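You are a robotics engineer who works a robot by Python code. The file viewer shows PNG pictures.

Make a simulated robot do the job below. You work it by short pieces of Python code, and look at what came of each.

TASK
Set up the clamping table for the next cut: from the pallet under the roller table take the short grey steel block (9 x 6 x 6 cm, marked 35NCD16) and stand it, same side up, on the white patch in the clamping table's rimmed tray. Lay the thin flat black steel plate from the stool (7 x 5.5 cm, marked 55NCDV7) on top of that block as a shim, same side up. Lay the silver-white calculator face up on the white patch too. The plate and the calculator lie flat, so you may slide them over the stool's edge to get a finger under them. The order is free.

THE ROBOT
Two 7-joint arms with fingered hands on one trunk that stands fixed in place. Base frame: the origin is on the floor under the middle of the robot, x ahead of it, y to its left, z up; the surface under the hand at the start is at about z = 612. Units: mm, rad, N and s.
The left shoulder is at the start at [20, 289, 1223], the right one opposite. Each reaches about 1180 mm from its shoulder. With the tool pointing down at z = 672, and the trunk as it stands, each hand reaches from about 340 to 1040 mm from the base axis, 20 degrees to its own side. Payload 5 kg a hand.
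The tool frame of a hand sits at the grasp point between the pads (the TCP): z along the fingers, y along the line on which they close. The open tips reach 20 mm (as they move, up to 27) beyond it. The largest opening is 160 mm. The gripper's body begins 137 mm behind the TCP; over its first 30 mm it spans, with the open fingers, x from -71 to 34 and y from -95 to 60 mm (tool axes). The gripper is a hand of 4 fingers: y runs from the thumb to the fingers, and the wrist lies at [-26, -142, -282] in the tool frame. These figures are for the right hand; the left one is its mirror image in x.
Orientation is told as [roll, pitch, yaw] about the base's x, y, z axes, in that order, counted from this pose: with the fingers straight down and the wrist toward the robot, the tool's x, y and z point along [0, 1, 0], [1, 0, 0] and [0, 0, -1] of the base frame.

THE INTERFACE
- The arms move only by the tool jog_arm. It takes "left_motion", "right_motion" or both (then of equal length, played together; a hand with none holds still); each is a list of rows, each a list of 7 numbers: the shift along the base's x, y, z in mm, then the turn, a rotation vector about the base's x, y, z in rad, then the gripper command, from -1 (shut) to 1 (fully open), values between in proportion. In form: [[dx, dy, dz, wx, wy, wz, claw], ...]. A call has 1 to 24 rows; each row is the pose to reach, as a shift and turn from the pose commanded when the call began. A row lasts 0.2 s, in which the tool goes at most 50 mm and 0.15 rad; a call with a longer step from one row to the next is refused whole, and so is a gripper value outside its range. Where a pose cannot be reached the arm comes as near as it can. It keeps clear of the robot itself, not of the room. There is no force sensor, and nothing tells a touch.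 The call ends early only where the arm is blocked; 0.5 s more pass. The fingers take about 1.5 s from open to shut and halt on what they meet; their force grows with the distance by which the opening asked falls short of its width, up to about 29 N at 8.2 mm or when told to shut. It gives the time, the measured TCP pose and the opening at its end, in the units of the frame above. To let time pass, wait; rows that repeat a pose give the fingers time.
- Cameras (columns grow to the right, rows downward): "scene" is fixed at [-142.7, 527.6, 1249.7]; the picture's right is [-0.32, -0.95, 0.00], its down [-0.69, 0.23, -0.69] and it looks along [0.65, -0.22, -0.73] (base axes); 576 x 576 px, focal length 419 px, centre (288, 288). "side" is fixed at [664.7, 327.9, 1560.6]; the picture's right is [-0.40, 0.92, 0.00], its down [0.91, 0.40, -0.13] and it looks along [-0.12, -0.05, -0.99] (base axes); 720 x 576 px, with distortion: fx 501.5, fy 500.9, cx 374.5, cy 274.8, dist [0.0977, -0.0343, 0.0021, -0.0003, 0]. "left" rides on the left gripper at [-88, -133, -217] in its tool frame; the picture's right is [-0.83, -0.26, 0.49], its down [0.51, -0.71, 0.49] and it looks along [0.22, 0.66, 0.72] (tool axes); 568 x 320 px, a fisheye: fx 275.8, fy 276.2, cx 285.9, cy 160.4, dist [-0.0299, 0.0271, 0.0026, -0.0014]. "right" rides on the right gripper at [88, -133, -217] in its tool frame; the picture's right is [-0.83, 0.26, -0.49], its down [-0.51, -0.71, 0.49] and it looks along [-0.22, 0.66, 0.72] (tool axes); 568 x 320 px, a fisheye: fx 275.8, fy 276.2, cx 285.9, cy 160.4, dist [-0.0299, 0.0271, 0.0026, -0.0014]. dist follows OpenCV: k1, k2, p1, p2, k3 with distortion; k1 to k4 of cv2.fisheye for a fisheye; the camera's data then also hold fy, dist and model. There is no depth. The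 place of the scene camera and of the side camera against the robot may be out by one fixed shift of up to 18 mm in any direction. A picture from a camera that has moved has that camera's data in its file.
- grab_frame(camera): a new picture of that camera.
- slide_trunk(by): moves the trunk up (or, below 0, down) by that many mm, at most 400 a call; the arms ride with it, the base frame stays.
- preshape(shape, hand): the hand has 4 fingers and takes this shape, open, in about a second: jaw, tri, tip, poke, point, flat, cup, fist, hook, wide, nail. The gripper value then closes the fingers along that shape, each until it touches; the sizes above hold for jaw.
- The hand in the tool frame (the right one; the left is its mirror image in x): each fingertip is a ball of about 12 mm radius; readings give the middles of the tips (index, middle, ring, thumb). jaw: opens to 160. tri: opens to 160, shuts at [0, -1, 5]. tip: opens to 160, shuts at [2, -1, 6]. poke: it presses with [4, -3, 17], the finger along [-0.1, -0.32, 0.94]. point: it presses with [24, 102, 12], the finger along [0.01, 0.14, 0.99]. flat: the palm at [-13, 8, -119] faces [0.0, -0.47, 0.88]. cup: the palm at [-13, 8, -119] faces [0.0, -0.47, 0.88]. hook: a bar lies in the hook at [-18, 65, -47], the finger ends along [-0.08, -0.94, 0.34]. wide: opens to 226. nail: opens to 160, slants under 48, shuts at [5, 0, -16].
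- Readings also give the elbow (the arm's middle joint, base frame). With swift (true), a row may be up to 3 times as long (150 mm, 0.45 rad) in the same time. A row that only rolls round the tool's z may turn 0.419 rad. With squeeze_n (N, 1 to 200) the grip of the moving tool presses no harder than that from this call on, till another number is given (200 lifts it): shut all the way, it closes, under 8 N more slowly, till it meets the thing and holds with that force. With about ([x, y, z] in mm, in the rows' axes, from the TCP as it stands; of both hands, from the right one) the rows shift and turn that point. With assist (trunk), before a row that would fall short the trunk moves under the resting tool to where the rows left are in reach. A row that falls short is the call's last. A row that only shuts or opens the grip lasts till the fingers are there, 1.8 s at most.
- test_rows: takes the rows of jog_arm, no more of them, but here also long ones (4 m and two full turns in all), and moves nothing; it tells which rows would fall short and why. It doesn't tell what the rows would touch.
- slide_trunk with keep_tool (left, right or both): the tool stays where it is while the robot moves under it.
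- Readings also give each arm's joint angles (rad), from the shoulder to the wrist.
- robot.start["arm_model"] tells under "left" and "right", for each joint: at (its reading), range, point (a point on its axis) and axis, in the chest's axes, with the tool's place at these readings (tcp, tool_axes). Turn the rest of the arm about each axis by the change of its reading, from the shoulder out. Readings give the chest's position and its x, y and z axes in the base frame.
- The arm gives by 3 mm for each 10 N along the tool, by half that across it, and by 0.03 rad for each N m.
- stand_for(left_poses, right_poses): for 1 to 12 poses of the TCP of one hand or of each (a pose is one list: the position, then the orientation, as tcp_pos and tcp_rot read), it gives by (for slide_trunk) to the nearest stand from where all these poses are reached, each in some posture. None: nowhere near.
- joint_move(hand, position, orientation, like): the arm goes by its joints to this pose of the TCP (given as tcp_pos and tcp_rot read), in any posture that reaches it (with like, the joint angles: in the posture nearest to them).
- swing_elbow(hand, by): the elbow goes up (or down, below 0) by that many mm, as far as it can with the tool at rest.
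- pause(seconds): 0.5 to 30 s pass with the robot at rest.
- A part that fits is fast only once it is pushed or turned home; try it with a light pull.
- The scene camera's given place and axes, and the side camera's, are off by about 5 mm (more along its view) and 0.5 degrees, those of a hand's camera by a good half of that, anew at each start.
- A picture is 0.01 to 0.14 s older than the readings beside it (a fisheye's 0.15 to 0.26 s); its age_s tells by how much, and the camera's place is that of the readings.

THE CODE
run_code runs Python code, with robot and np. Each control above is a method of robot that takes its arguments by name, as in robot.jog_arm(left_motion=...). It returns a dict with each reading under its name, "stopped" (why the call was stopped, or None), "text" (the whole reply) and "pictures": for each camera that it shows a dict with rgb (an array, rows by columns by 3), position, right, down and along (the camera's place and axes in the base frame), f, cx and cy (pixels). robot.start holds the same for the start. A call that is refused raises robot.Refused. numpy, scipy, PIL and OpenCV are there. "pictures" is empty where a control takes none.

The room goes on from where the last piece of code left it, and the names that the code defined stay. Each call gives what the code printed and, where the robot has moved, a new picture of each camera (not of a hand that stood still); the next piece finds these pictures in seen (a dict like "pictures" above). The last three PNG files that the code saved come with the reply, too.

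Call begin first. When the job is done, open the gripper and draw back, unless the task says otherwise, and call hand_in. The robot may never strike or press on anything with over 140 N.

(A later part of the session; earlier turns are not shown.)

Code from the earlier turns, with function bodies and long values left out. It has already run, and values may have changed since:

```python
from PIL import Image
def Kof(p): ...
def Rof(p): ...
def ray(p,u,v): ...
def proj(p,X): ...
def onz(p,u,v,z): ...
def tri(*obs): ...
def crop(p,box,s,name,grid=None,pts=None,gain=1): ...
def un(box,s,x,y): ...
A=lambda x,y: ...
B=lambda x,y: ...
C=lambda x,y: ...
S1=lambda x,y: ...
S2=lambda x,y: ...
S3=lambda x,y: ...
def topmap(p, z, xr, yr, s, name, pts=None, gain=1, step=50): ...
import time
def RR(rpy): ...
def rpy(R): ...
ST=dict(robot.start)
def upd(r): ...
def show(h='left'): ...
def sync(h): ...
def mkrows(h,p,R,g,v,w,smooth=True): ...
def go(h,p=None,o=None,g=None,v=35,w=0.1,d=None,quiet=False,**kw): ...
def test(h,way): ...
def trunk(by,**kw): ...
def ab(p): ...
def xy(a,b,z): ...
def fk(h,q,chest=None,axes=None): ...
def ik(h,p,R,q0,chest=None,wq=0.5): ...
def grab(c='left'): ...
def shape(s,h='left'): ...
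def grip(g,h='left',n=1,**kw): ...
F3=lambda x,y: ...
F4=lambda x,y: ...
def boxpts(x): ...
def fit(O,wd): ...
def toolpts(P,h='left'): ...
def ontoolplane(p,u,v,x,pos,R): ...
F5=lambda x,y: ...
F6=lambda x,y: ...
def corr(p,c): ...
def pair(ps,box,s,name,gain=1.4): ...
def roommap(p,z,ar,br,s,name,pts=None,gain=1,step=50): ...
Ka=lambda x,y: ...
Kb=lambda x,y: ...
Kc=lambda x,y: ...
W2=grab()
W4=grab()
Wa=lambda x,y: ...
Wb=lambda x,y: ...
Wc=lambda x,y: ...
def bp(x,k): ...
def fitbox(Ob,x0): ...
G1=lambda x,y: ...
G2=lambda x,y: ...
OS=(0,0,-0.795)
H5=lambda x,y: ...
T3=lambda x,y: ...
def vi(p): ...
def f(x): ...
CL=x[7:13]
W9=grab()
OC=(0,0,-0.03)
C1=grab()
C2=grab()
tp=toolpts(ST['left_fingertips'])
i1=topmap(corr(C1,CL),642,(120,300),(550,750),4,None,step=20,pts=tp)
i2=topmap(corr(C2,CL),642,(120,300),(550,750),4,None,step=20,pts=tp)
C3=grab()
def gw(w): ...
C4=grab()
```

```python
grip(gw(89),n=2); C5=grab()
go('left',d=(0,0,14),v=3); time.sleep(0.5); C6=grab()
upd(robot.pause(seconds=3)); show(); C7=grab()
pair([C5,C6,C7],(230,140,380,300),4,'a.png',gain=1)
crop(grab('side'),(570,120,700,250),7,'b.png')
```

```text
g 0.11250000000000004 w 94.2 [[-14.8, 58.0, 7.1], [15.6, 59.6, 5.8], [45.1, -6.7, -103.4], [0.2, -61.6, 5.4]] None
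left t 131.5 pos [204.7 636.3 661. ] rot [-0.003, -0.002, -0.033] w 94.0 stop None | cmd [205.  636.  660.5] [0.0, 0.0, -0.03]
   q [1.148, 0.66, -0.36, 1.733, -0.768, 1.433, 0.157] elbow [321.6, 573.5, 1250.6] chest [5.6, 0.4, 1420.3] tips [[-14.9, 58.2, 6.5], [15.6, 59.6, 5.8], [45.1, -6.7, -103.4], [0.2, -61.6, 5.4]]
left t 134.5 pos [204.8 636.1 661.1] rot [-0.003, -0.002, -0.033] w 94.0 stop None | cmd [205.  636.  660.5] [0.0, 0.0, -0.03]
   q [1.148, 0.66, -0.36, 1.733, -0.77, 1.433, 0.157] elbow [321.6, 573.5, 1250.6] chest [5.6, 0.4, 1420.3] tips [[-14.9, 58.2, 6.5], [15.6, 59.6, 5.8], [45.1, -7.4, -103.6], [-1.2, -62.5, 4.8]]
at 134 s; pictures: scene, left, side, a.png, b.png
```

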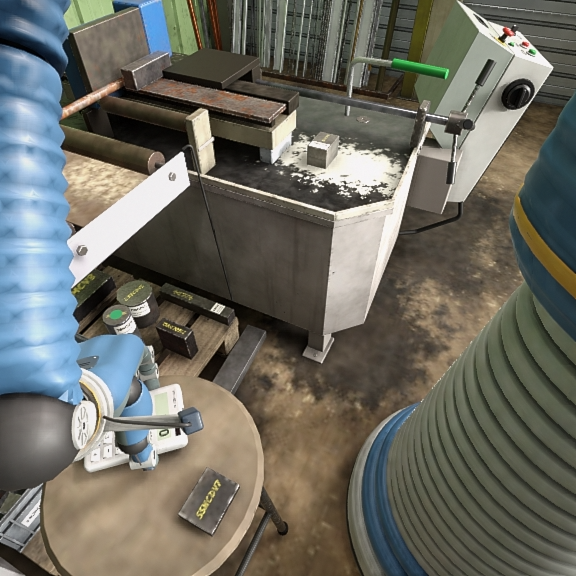

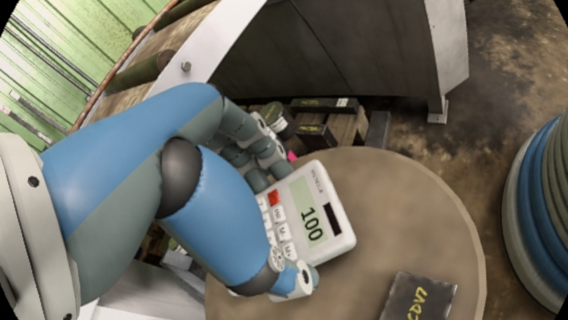

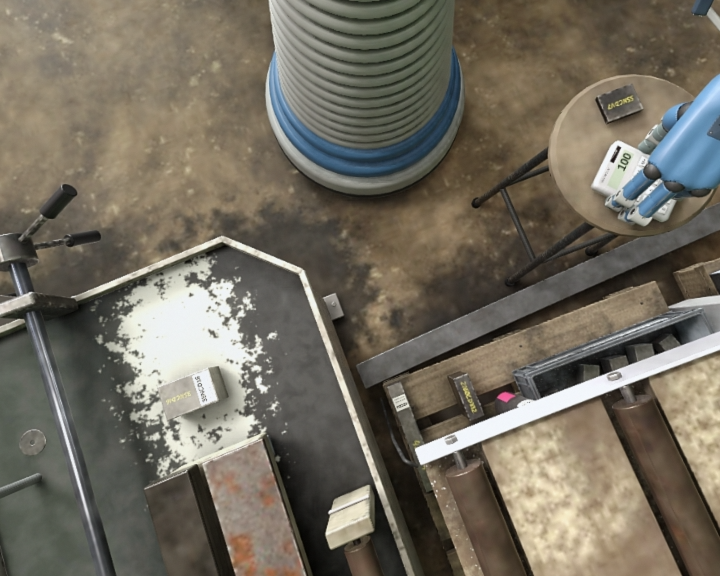

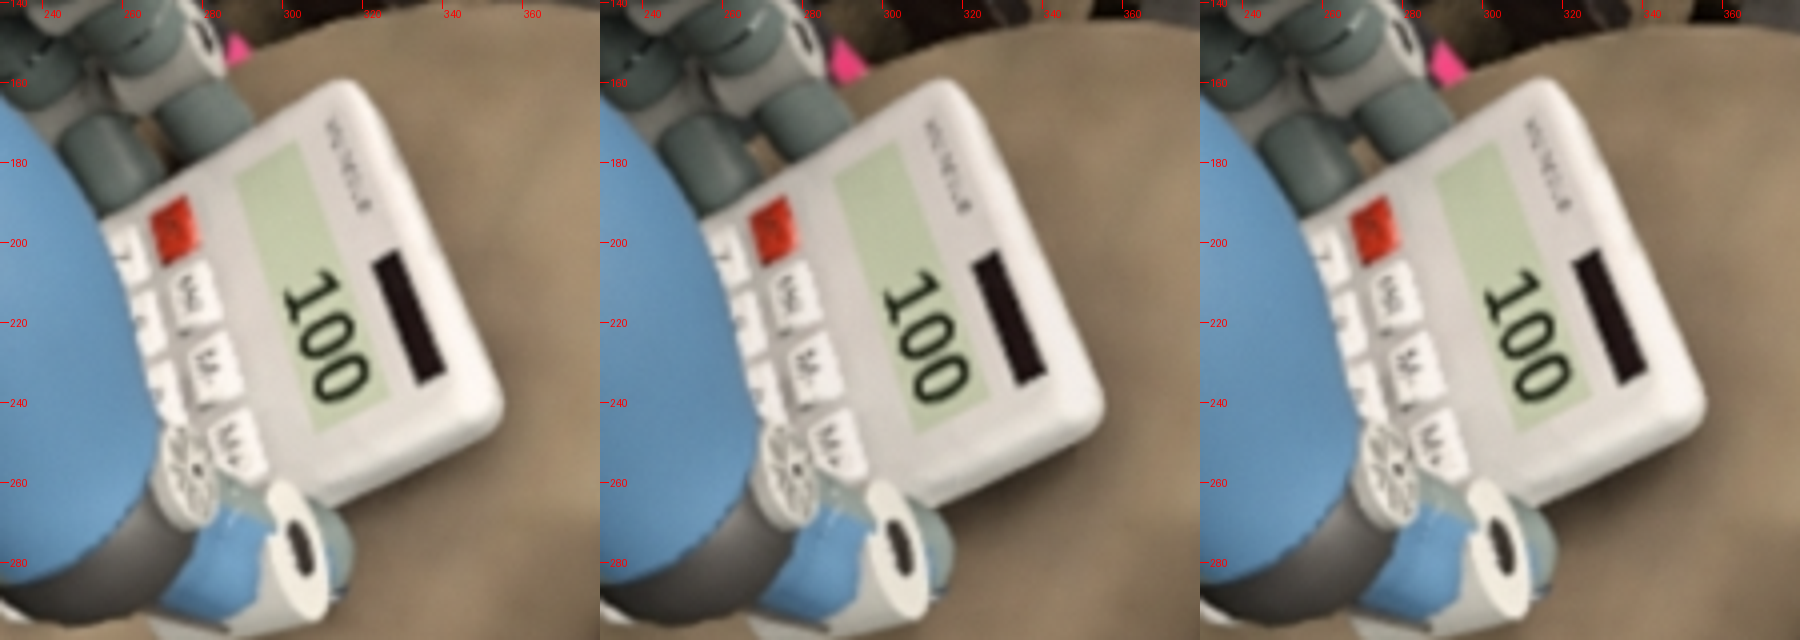

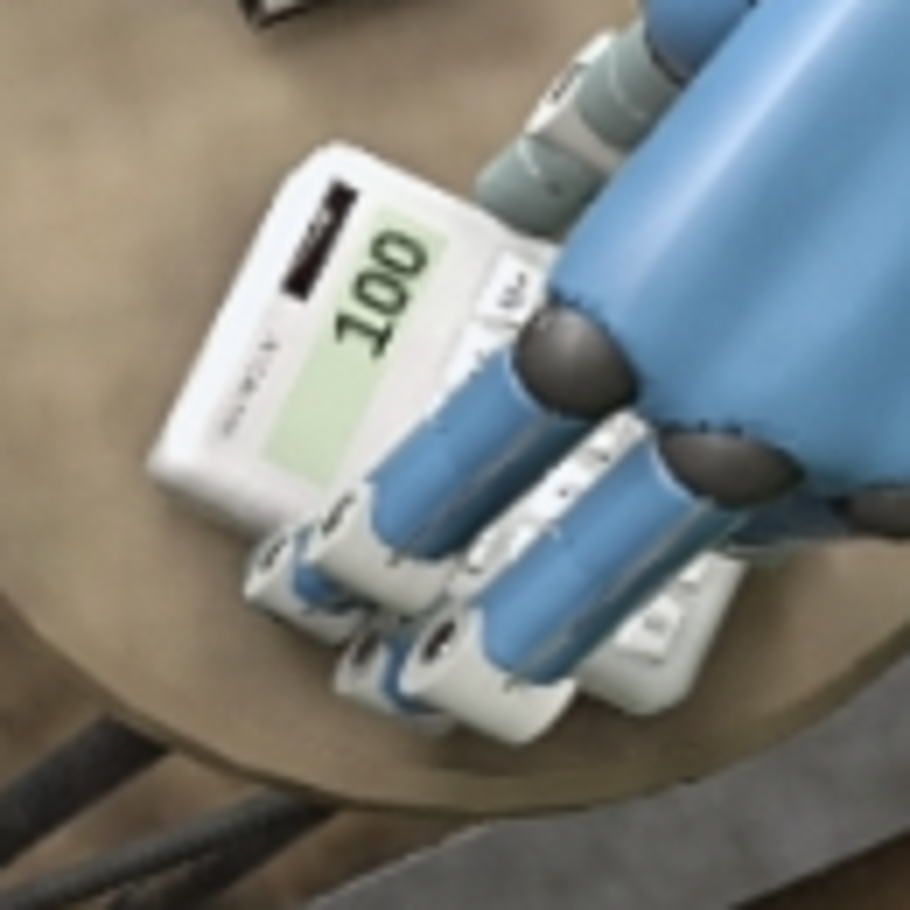

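```python
go('left',(215,630,720),OC,v=14)
go('left',(560,330,860),(0,0,-0.3),v=25)
trunk(-130); show()
OQ=(0,0,-0.785)
test('left',[(xy(527,-572,720),OQ),(xy(527,-572,628),OQ)])
C8=grab(); pair([C7,C8],(230,140,380,300),4,'a.png',gain=1)
```

```text
left t 136.2 pos [215.5 631.2 720.4] rot [-0.001, 0.0, -0.033] w 94.0 stop None | cmd [215. 630. 720.] [0.0, 0.0, -0.03]
   q [1.3, 0.648, -0.48, 1.887, -0.81, 1.473, 0.14] elbow [346.4, 570.4, 1300.2] chest [5.8, 0.2, 1420.3] tips [[-14.9, 58.2, 6.5], [15.6, 59.6, 5.8], [45.1, -7.4, -103.6], [-1.2, -62.5, 4.8]]
left t 141.8 pos [560.4 329.8 861.9] rot [0.0, -0.008, -0.298] w 93.1 stop None | cmd [560. 330. 860.] [0.0, 0.0, -0.3]
   q [1.923, -0.016, -0.279, 2.068, -0.576, 0.901, 0.246] elbow [450.2, 293.0, 1544.8] chest [9.5, -2.0, 1420.4] tips [[-15.8, 57.9, 7.4], [16.0, 59.5, 6.5], [45.1, -7.4, -103.6], [0.2, -63.0, 5.3]]
None [-295.0, 395.0]
left t 144.1 pos [560.2 331.3 732.5] rot [0.0, -0.005, -0.298] w 92.9 stop None | cmd [560.2 331.3 732.5] [-0.0, -0.005, -0.298]
   q [1.922, -0.016, -0.279, 2.063, -0.579, 0.895, 0.25] elbow [450.5, 289.9, 1413.6] chest [8.4, -1.9, 1292.9] tips [[-15.1, 59.7, 5.8], [14.9, 59.2, 6.7], [45.1, -7.4, -103.6], [-1.9, -61.5, 4.4]]
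every row is in reach
left fingertips at the last pose, as now bent (base frame): [[808.0, -85.0, 621.0], [829.0, -64.0, 621.0], [804.0, 4.0, 731.0], [732.0, 10.0, 622.0]]
at 144 s; pictures: scene, right, left, side, a.png
```

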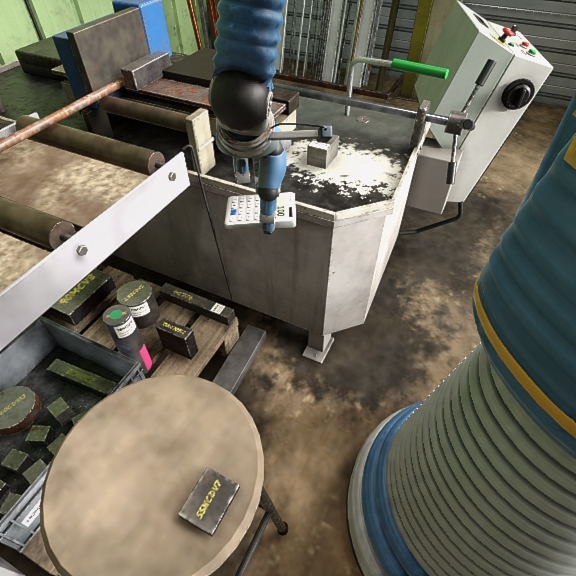

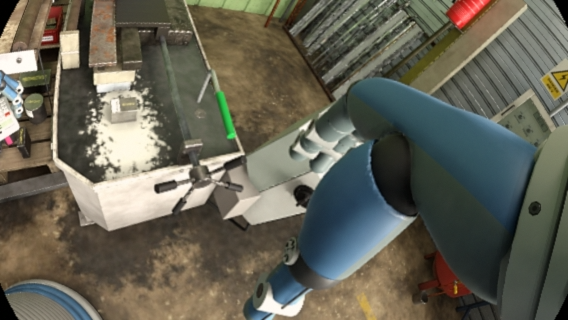

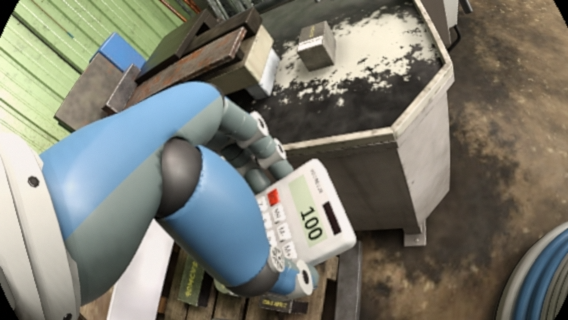

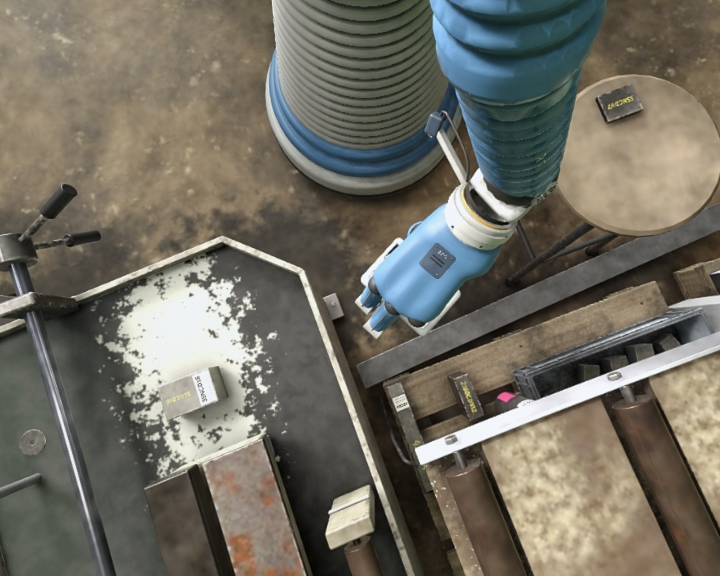

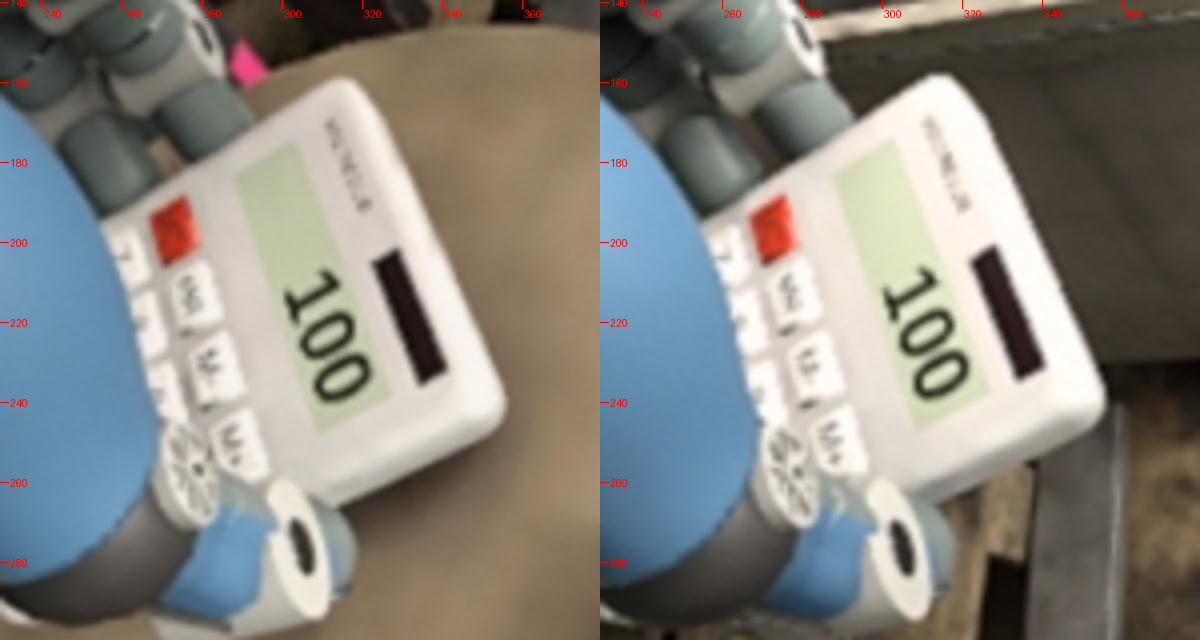

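```python
go('left',xy(528,-572,710),OQ,v=25)
go('left',xy(531,-572,642),OQ,v=12)
for z in (636,633,631,629,627):
    go('left',xy(531,-572,z),OQ,v=4,quiet=True)
    print(z,ab(ST['left_tcp_pos']),ST['left_tcp_rot'],ST['left_grip_width'],ST['left_fingertips'])
    if ST['left_tcp_pos'][2]-z>2.5: break
time.sleep(0.3); C9=grab(); pair([C8,C9],(230,140,380,300),4,'a.png',gain=1)
crop(grab('scene'),(280,100,410,220),8,'b.png',grid=20,gain=0.7)
```

```text
left t 149.3 pos [777.  -31.9 708.5] rot [-0.004, 0.003, -0.785] w 93.8 stop None | cmd [777.8 -31.1 710. ] [0.0, 0.0, -0.785]
   q [1.597, 0.072, 0.667, 1.157, -1.395, -0.145, 0.382] elbow [466.3, 302.2, 1276.3] chest [10.3, -3.9, 1290.2] tips [[-14.7, 59.4, 6.7], [16.1, 58.7, 5.8], [45.1, -7.4, -103.6], [0.4, -61.1, 5.2]]
left t 152.2 pos [780.1 -30.3 640.5] rot [0.0, 0.006, -0.785] w 93.8 stop None | cmd [779.9 -29.  642. ] [0.0, 0.0, -0.785]
   q [1.408, 0.079, 0.785, 0.983, -1.368, -0.18, 0.188] elbow [458.1, 301.2, 1200.7] chest [10.4, -3.0, 1295.0] tips [[-14.8, 58.2, 6.9], [16.1, 58.7, 5.8], [45.1, -7.4, -103.6], [0.4, -61.1, 5.2]]
636 [ 530.5 -573.4  634.6] [0.0, 0.007, -0.785] 93.8 [[-14.8, 58.2, 6.9], [16.1, 58.7, 5.8], [45.1, -7.4, -103.6], [0.4, -61.1, 5.2]]
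633 [ 529.1 -571.8  632.9] [0.0, 0.004, -0.785] 93.8 [[-14.8, 58.2, 6.9], [14.9, 58.8, 5.5], [45.1, -7.4, -103.6], [0.4, -61.1, 5.2]]
631 [ 529.9 -573.3  633.1] [-0.002, -0.003, -0.785] 93.7 [[-14.8, 58.2, 6.9], [14.9, 58.8, 5.5], [45.1, -7.4, -103.6], [0.2, -61.9, 4.4]]
629 [ 530.9 -571.8  633. ] [0.0, -0.005, -0.785] 93.7 [[-14.8, 58.2, 6.9], [14.9, 58.8, 5.5], [45.1, -7.4, -103.6], [0.2, -61.9, 4.4]]
at 154 s; pictures: scene, left, side, a.png, b.png
```

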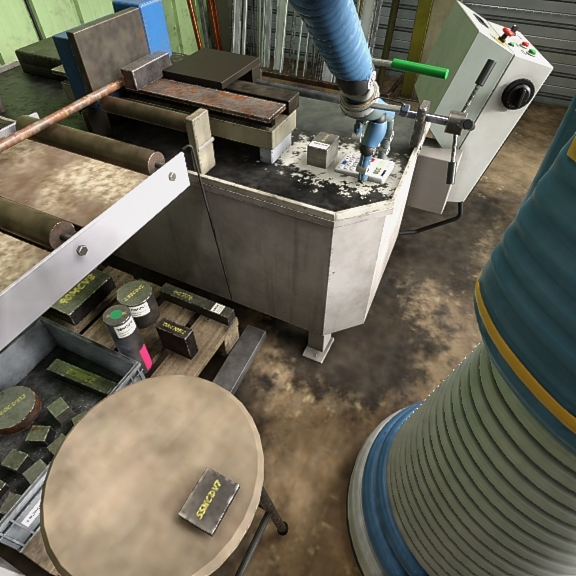

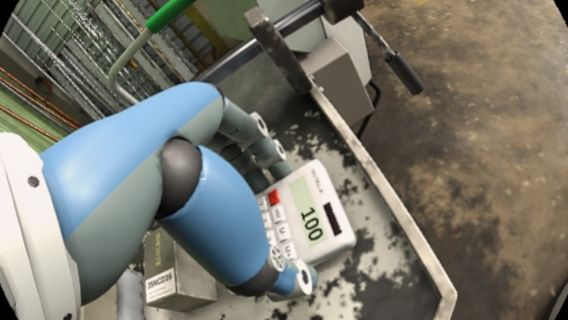

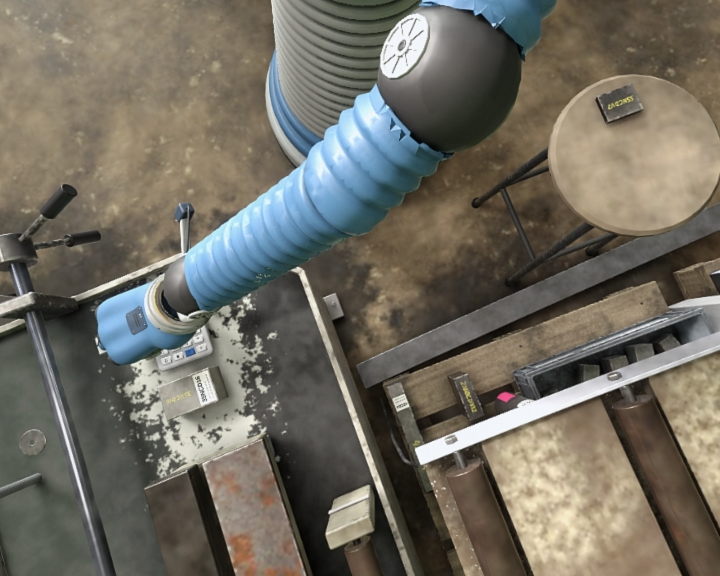

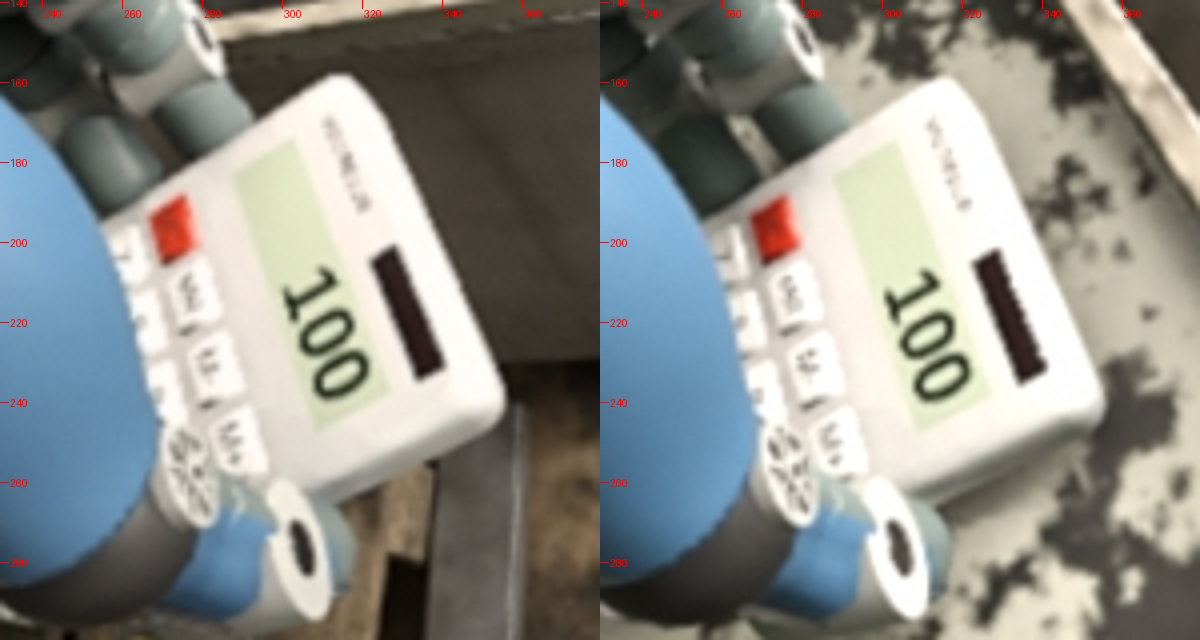

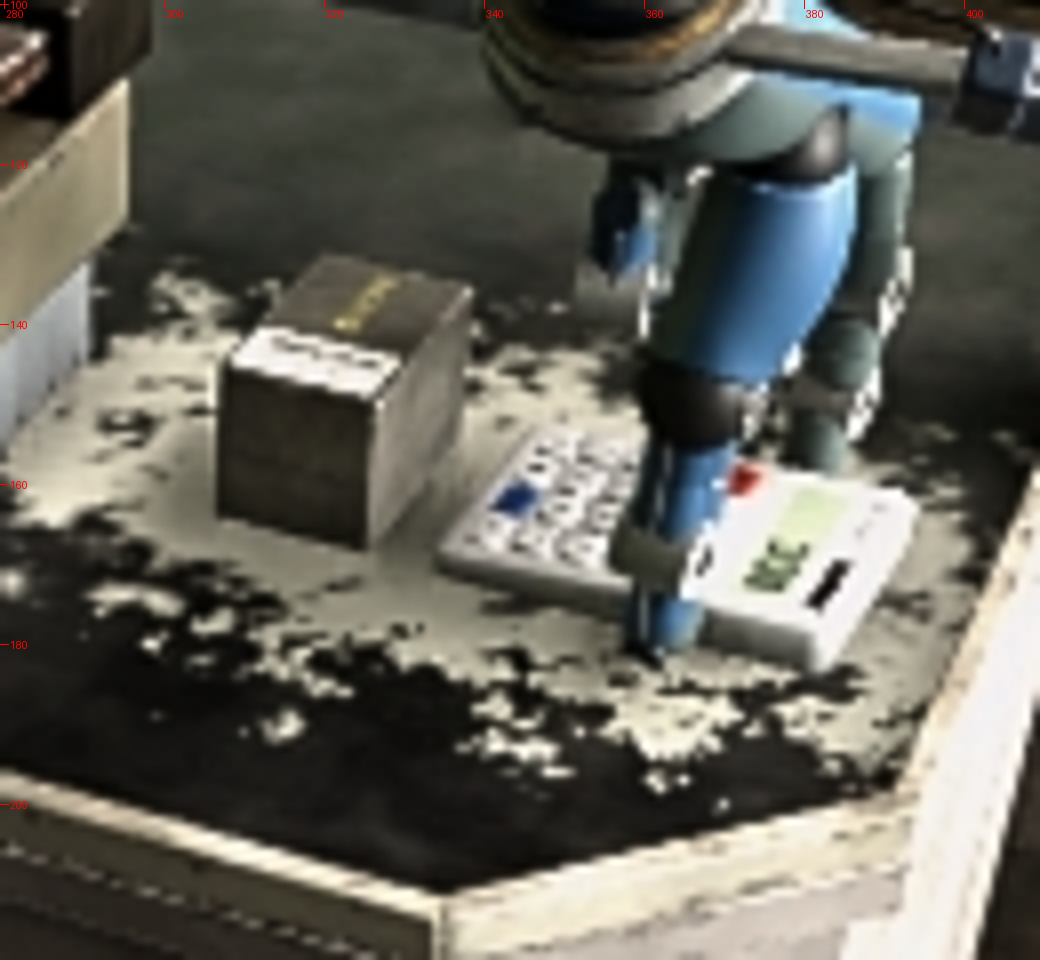

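```python
go('left',xy(531,-572,633),OQ,v=4,quiet=True)
grip(gw(104)); grip(gw(122),n=2)
go('left',xy(531,-572,740),OQ,v=20); time.sleep(0.4); C10=grab()
go('left',(560,330,760),(0,0,-0.2),v=35)
trunk(130)
go('left',(200,570,740),(0,0,-0.6),v=35)
crop(C10,(220,130,440,320),4,'a.png')
crop(grab('side'),(80,240,300,480),4,'b.png',gain=0.8)
```

```text
g 0.30000000000000004 w 103.1 [[-14.6, 62.4, 5.8], [14.3, 63.2, 5.3], [45.1, -7.4, -103.6], [0.3, -66.1, 4.8]] None
g 0.5249999999999999 w 124.6 [[-15.6, 73.0, 7.6], [14.6, 77.1, 6.4], [45.3, -10.9, -87.1], [0.2, -74.5, 4.0]] None
left t 159.5 pos [779.3 -30.  738.7] rot [0.0, 0.004, -0.782] w 122.4 stop None | cmd [779.9 -29.  740. ] [0.0, 0.0, -0.785]
   q [1.644, 0.099, 0.695, 1.203, -1.405, -0.18, 0.386] elbow [468.4, 312.9, 1296.1] chest [9.1, -3.6, 1291.8] tips [[-15.6, 73.0, 7.6], [16.0, 72.8, 6.2], [45.3, -10.9, -87.1], [0.2, -74.5, 4.0]]
left t 164.2 pos [560.2 328.9 758.4] rot [0.001, 0.002, -0.204] w 122.7 stop None | cmd [560. 330. 760.] [0.0, 0.0, -0.2]
   q [1.988, -0.031, -0.258, 2.121, -0.492, 0.855, 0.267] elbow [443.4, 282.5, 1444.6] chest [7.6, -0.9, 1293.5] tips [[-15.6, 73.0, 7.6], [16.0, 72.8, 6.2], [45.3, -10.9, -87.1], [0.2, -74.5, 4.0]]
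None [-425.0, 265.0]
left t 170.8 pos [200.4 569.4 739.6] rot [-0.005, -0.002, -0.595] w 122.7 stop None | cmd [200. 570. 740.] [0.0, 0.0, -0.6]
   q [1.3, 0.539, -0.574, 1.892, -1.096, 1.532, -0.176] elbow [374.5, 535.0, 1294.5] chest [6.5, 1.3, 1423.3] tips [[-15.6, 73.0, 7.6], [16.0, 72.8, 6.2], [45.3, -10.9, -87.1], [0.2, -74.5, 4.0]]
at 171 s; pictures: scene, right, left, side, a.png, b.png
```

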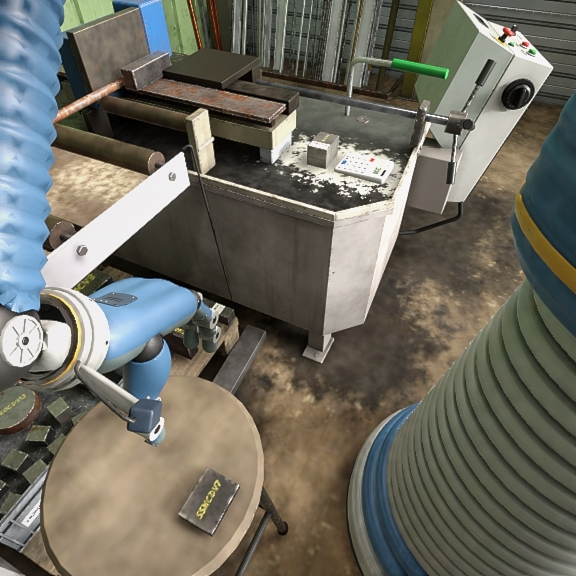

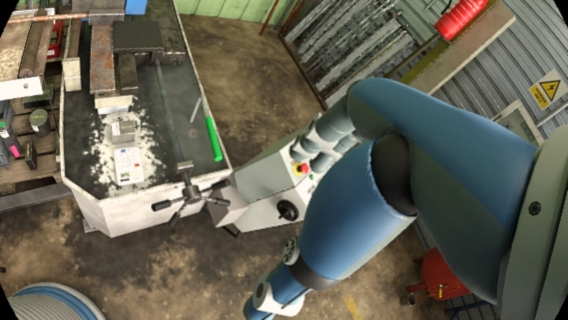

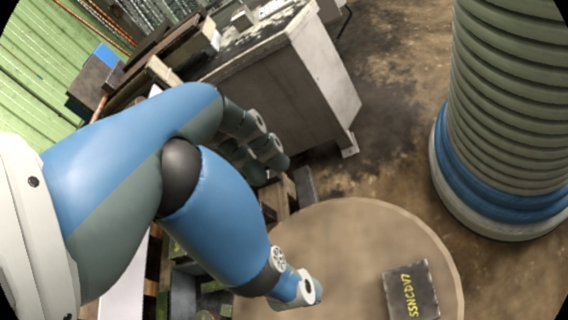

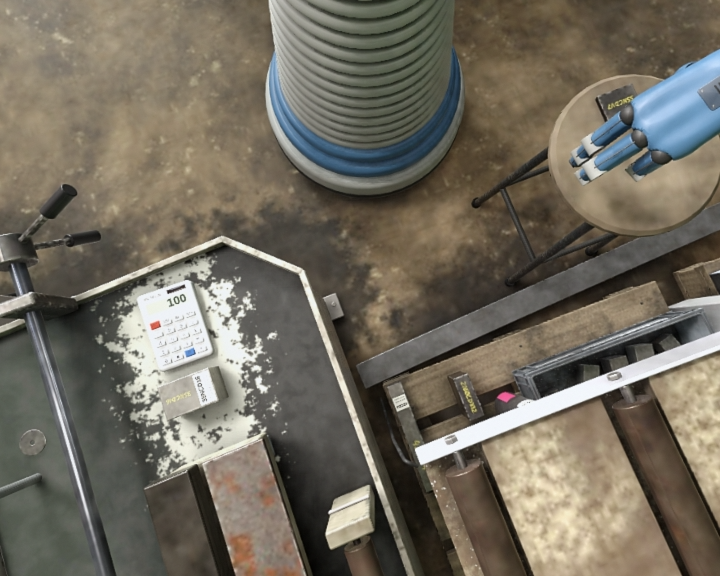

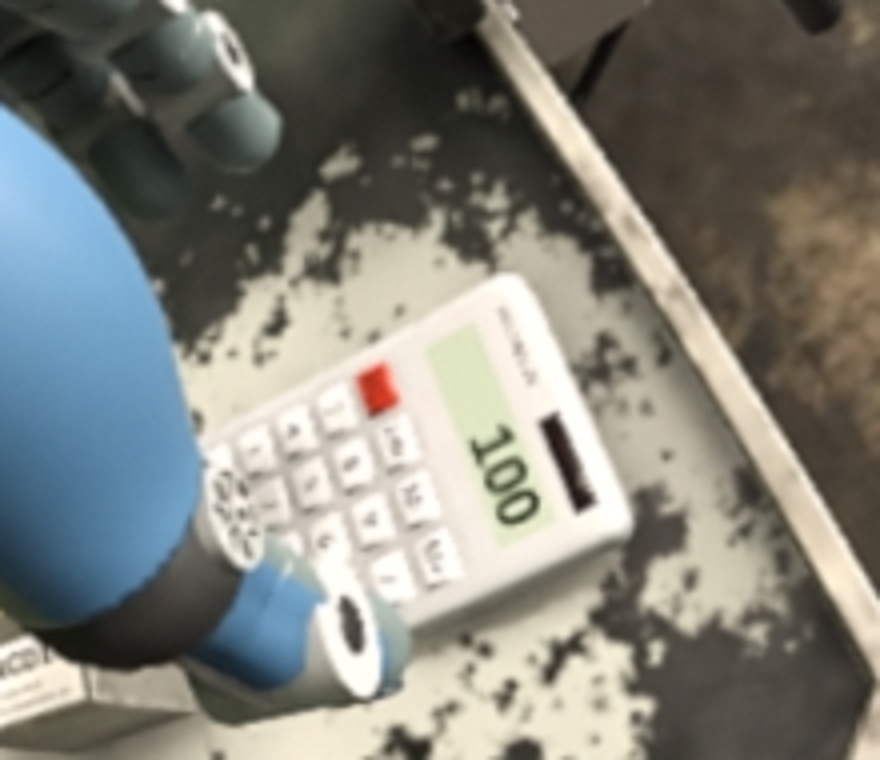

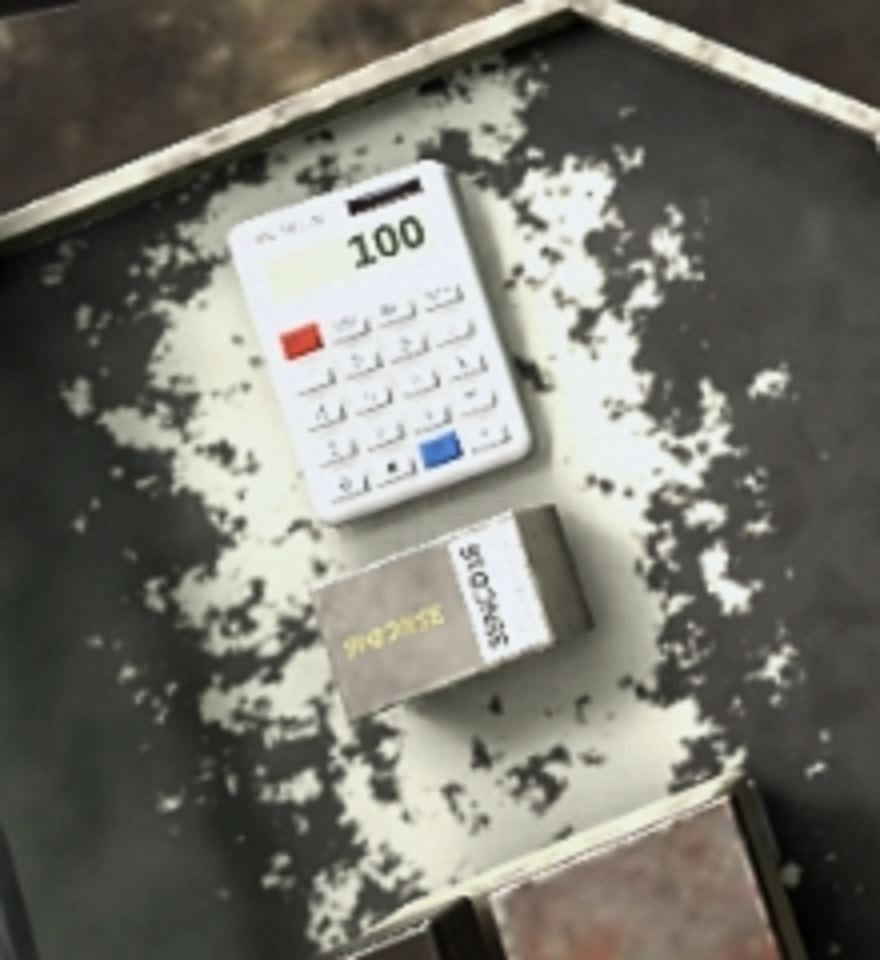

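```python
OW=(0,0,0.775)
go('left',(90,590,710),OW,g=gw(66)); time.sleep(0.4); X1=grab()
go('left',(68,567,690),OW,v=15)
grip(gw(10))
go('left',(68,567,661),OW,v=8)
def touch(p,o,zs,lag=3.4):
    for z in zs:
        go('left',(p[0],p[1],z),o,v=4,quiet=True)
        print(z,ST['left_tcp_pos'],ST['left_tcp_rot'],ST['left_grip_width'],ST['left_fingertips'])
        if ST['left_tcp_pos'][2]-z>lag: break
touch((68,567),OW,(658,656.5,655,653.5,652,650.5,649))
go('left',(68,567,680),OW,v=8,g=gw(10))
grip(gw(68)); time.sleep(0.4); X2=grab()
tp=toolpts(ST['left_fingertips'])
i1=topmap(corr(X1,CL),637,(0,140),(500,640),5,None,step=20,pts=tp); i2=topmap(corr(X2,CL),637,(0,140),(500,640),5,None,step=20,pts=tp)
Image.fromarray(np.hstack([np.array(i) for i in (i1,i2)])).save('a.png')
```

```text
left t 174.6 pos [ 91.  589.8 709.4] rot [-0.005, -0.003, 0.775] w 67.4 stop None | cmd [ 90. 590. 710.] [0.0, 0.0, 0.775]
   q [1.084, 0.99, 0.023, 2.103, -0.403, 1.524, 0.14] elbow [221.7, 660.2, 1279.3] chest [4.5, 1.2, 1423.5] tips [[-14.7, 45.2, 5.8], [16.0, 44.2, 5.7], [45.3, -10.9, -87.1], [0.3, -46.7, 3.8]]
left t 175.9 pos [ 69.3 565.4 689.6] rot [-0.004, -0.009, 0.776] w 67.4 stop None | cmd [ 68. 567. 690.] [0.0, 0.0, 0.775]
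   q [0.935, 0.941, 0.126, 2.072, -0.374, 1.592, 0.15] elbow [213.5, 649.4, 1237.8] chest [4.2, 0.9, 1423.4] tips [[-14.7, 45.2, 5.8], [16.0, 44.2, 5.7], [45.3, -10.9, -87.1], [0.3, -46.7, 3.8]]
g -0.875 w 8.2 [[-15.4, 16.4, 6.8], [15.7, 16.1, 6.2], [45.3, -10.9, -87.1], [-0.3, -18.6, 4.5]] None
left t 179.8 pos [ 68.7 565.6 660.1] rot [-0.006, -0.002, 0.775] w 8.0 stop None | cmd [ 68. 567. 661.] [0.0, 0.0, 0.775]
   q [0.878, 0.904, 0.175, 1.997, -0.347, 1.559, 0.175] elbow [215.6, 632.9, 1219.3] chest [5.2, -0.4, 1423.1] tips [[-14.8, 16.4, 7.1], [16.6, 16.9, 6.2], [45.3, -10.9, -87.1], [0.4, -19.3, 5.3]]
658 [68.2, 565.3, 659.6] [-0.005, 0.002, 0.774] 9.0 [[-14.8, 16.4, 7.1], [16.6, 16.9, 6.2], [45.3, -10.9, -87.1], [0.4, -18.4, 5.8]]
656.5 [66.8, 566.0, 658.8] [-0.006, 0.003, 0.773] 11.8 [[-15.5, 16.3, 5.0], [15.8, 14.1, 4.8], [45.3, -11.1, -90.9], [0.1, -15.8, 2.4]]
655 [67.6, 565.7, 659.1] [-0.005, -0.005, 0.775] 9.2 [[-15.2, 13.6, 5.5], [16.1, 14.6, 4.7], [45.1, -7.6, -100.3], [-1.5, -12.1, 3.0]]
left t 184.1 pos [ 68.9 566.6 678.8] rot [-0.005, -0.005, 0.775] w 11.1 stop None | cmd [ 68. 567. 680.] [0.0, 0.0, 0.775]
   q [0.916, 0.923, 0.14, 2.046, -0.361, 1.58, 0.162] elbow [216.7, 642.2, 1232.5] chest [4.2, 0.0, 1423.0] tips [[-14.3, 16.9, 6.3], [15.9, 16.6, 5.3], [44.1, -10.6, -86.5], [0.1, -19.9, 4.5]]
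g -0.15000000000000002 w 66.9 [[-15.4, 46.1, 6.2], [14.7, 45.9, 5.8], [44.1, -10.6, -86.5], [0.2, -47.5, 3.5]] None
at 185 s; pictures: scene, left, side, a.png
```

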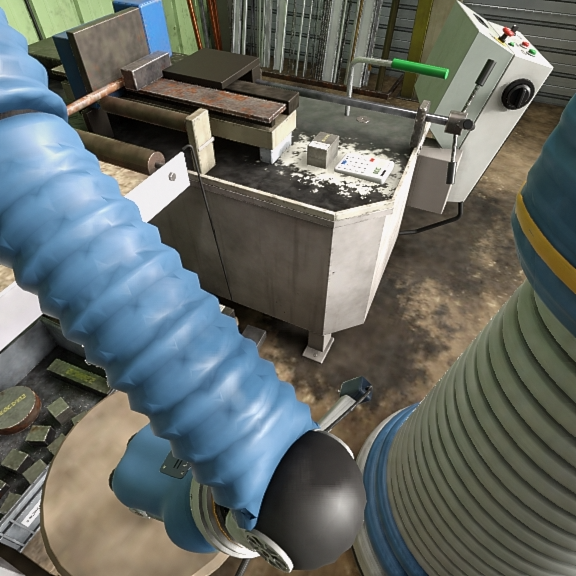

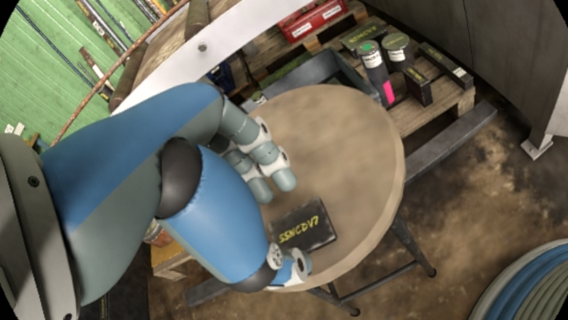

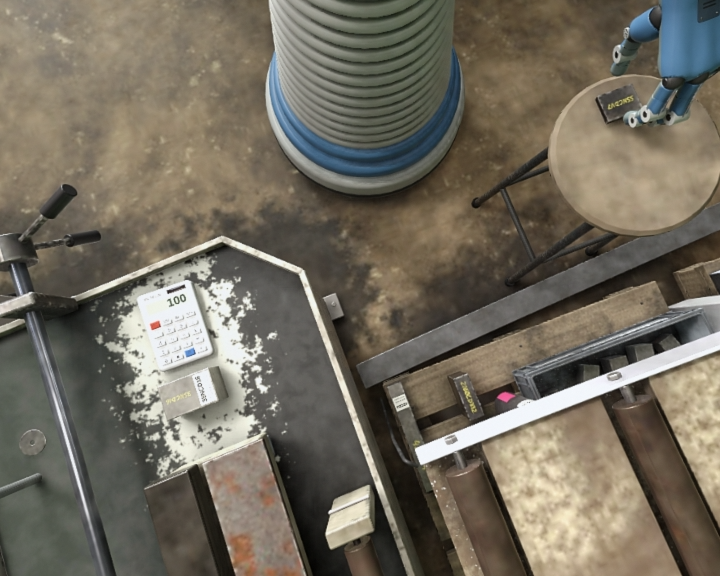

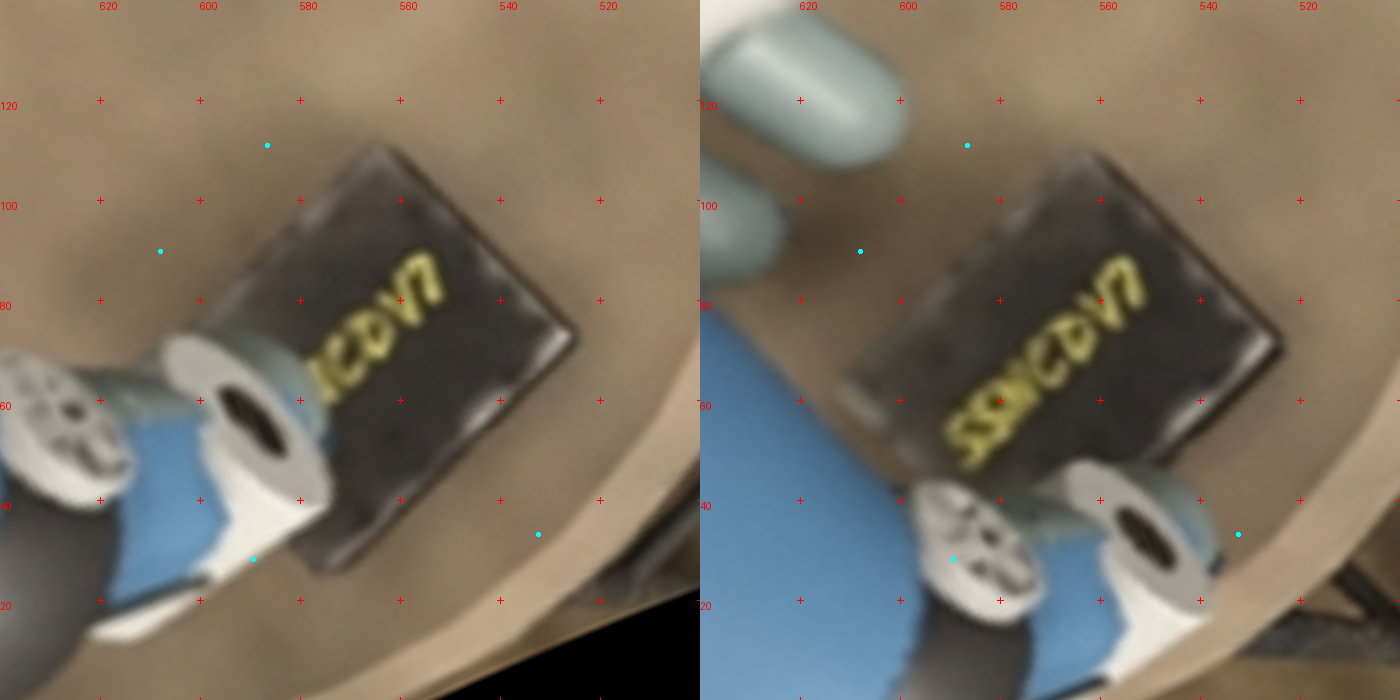

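```python
go('left',(68,567.5,656),OW,v=8)
touch((68,567.5),OW,(652,650,648.5,647,645.5),lag=1.6)
time.sleep(0.3); X3=grab()
grip(gw(44),n=4,squeeze_n=10); show()
time.sleep(0.3); X4=grab()
pair([X3,X4],(230,150,350,300),6,'a.png')
```

```text
left t 186.7 pos [ 67.6 566.9 655.5] rot [-0.007, -0.005, 0.775] w 67.0 stop None | cmd [ 68.  567.5 656. ] [0.0, 0.0, 0.775]
   q [0.866, 0.894, 0.18, 1.981, -0.34, 1.557, 0.183] elbow [214.9, 635.9, 1218.0] chest [4.2, 0.1, 1423.0] tips [[-15.4, 46.1, 6.2], [14.7, 45.9, 5.8], [44.1, -10.6, -86.5], [0.2, -47.5, 3.5]]
652 [67.4, 565.7, 651.5] [-0.005, -0.005, 0.775] 67.0 [[-15.4, 46.1, 6.2], [14.7, 45.9, 5.8], [44.1, -10.6, -86.5], [0.2, -47.5, 3.5]]
650 [68.8, 567.8, 649.1] [-0.005, -0.005, 0.775] 67.0 [[-15.4, 46.1, 6.2], [14.7, 45.9, 5.8], [44.1, -10.6, -86.5], [0.2, -47.5, 3.5]]
648.5 [69.7, 567.2, 648.0] [-0.005, -0.005, 0.775] 67.0 [[-15.4, 46.1, 6.2], [14.7, 45.9, 5.8], [44.1, -10.6, -86.5], [0.2, -47.5, 3.5]]
647 [69.2, 567.0, 648.2] [-0.004, 0.002, 0.776] 66.9 [[-15.4, 46.1, 6.2], [14.7, 45.9, 5.8], [44.1, -10.6, -86.5], [-0.1, -48.2, 4.6]]
645.5 [69.4, 567.1, 647.6] [-0.002, -0.002, 0.774] 69.3 [[-15.4, 46.1, 6.2], [14.7, 45.9, 5.8], [44.1, -10.6, -86.5], [-0.2, -48.5, 4.0]]
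g -0.44999999999999996 w 49.5 [[-14.8, 34.6, 5.6], [14.4, 35.0, 5.6], [43.9, -8.6, -99.5], [0.1, -39.5, 3.5]] None
left t 192.0 pos [ 67.7 565.9 648.4] rot [-0.007, 0.002, 0.777] w 49.5 stop None | cmd [ 68.  567.5 645.5] [0.0, 0.0, 0.775]
   q [0.853, 0.883, 0.19, 1.962, -0.333, 1.545, 0.19] elbow [216.5, 630.5, 1208.9] chest [4.2, -0.4, 1423.2] tips [[-14.8, 34.6, 5.6], [14.4, 35.0, 5.6], [43.9, -8.6, -99.5], [0.1, -39.5, 3.5]]
at 192 s; pictures: scene, left, side, a.png
```

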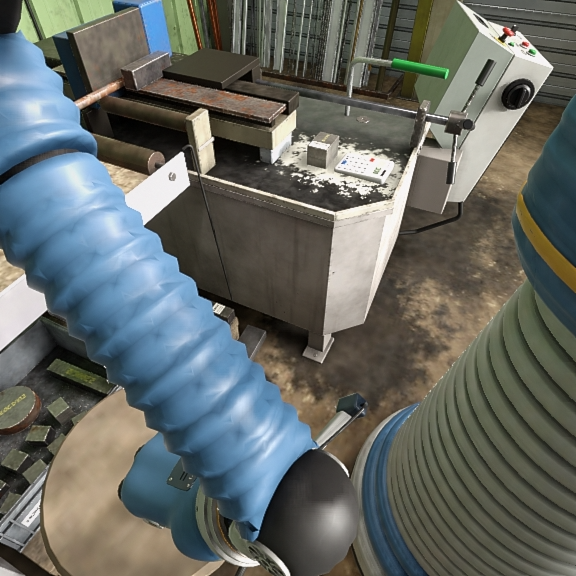

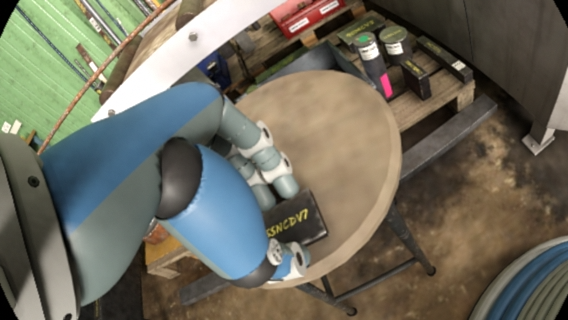

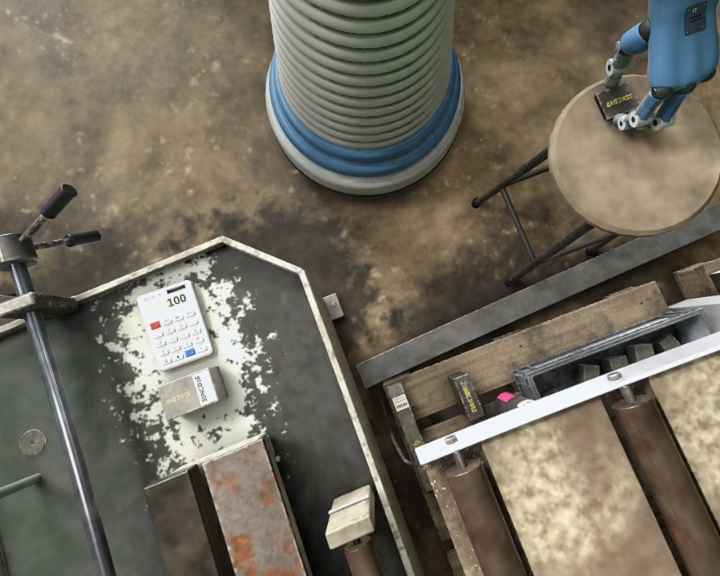

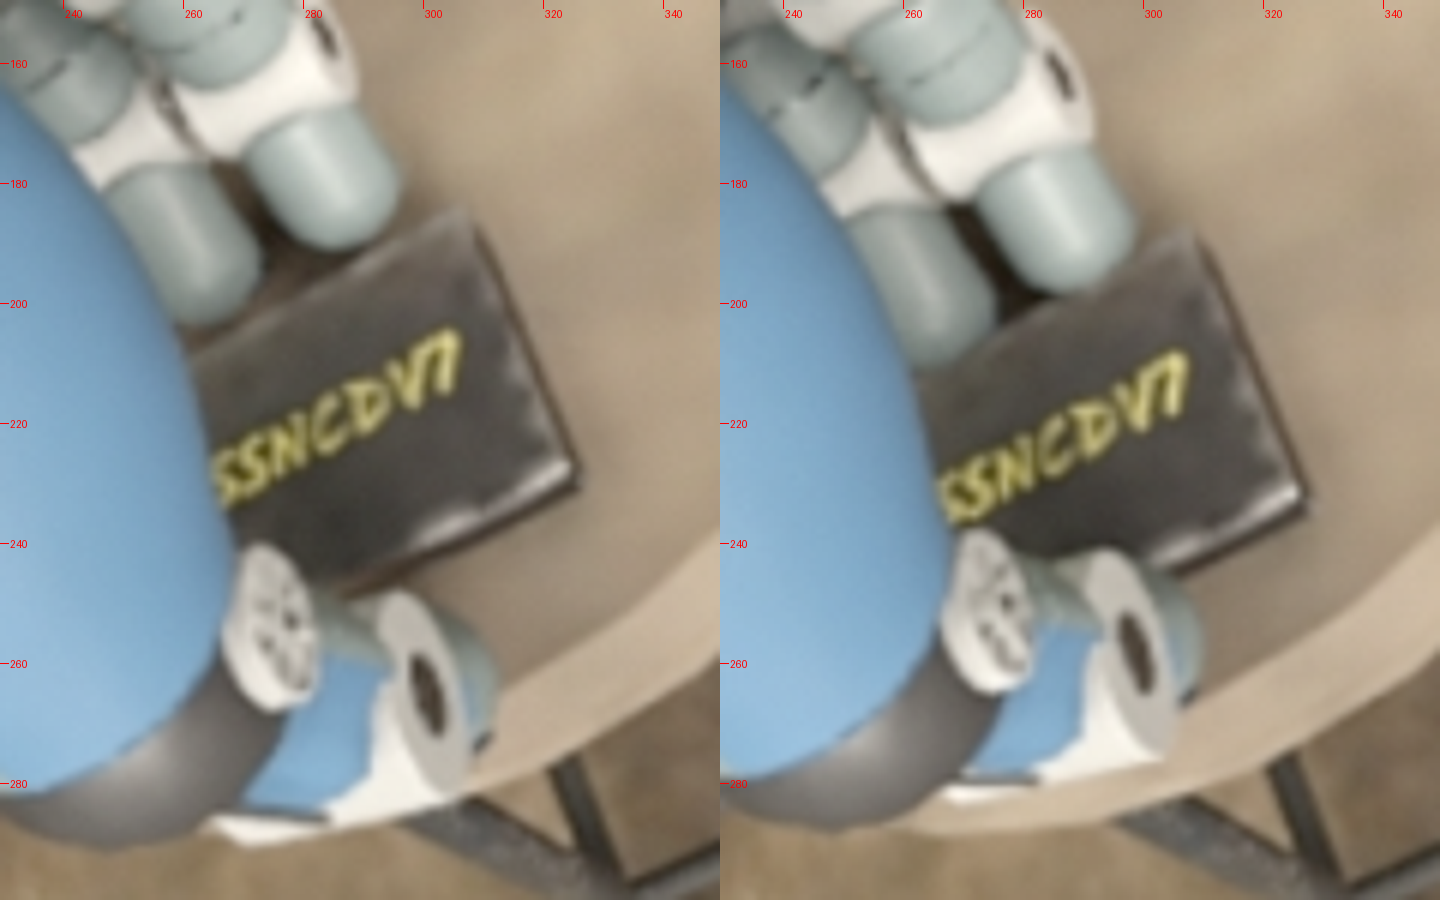

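```python
go('left',(68,567.5,648),OW,v=4,quiet=True)
go('left',(140,634,648),(0,0,0.785),v=8)
time.sleep(0.3); X5=grab()
pair([X4,X5],(230,150,350,300),6,'a.png')
```

```text
left t 196.0 pos [138.7 631.7 648.3] rot [-0.004, 0.005, 0.782] w 48.4 stop None | cmd [140. 634. 648.] [0.0, 0.0, 0.785]
   q [1.077, 0.955, 0.082, 1.899, -0.351, 1.318, 0.185] elbow [234.1, 653.3, 1269.3] chest [4.1, 1.0, 1424.6] tips [[-14.8, 34.6, 5.6], [15.4, 35.3, 6.0], [44.6, -6.8, -103.1], [-1.2, -40.2, 5.1]]
at 196 s; pictures: scene, left, side, a.png
```

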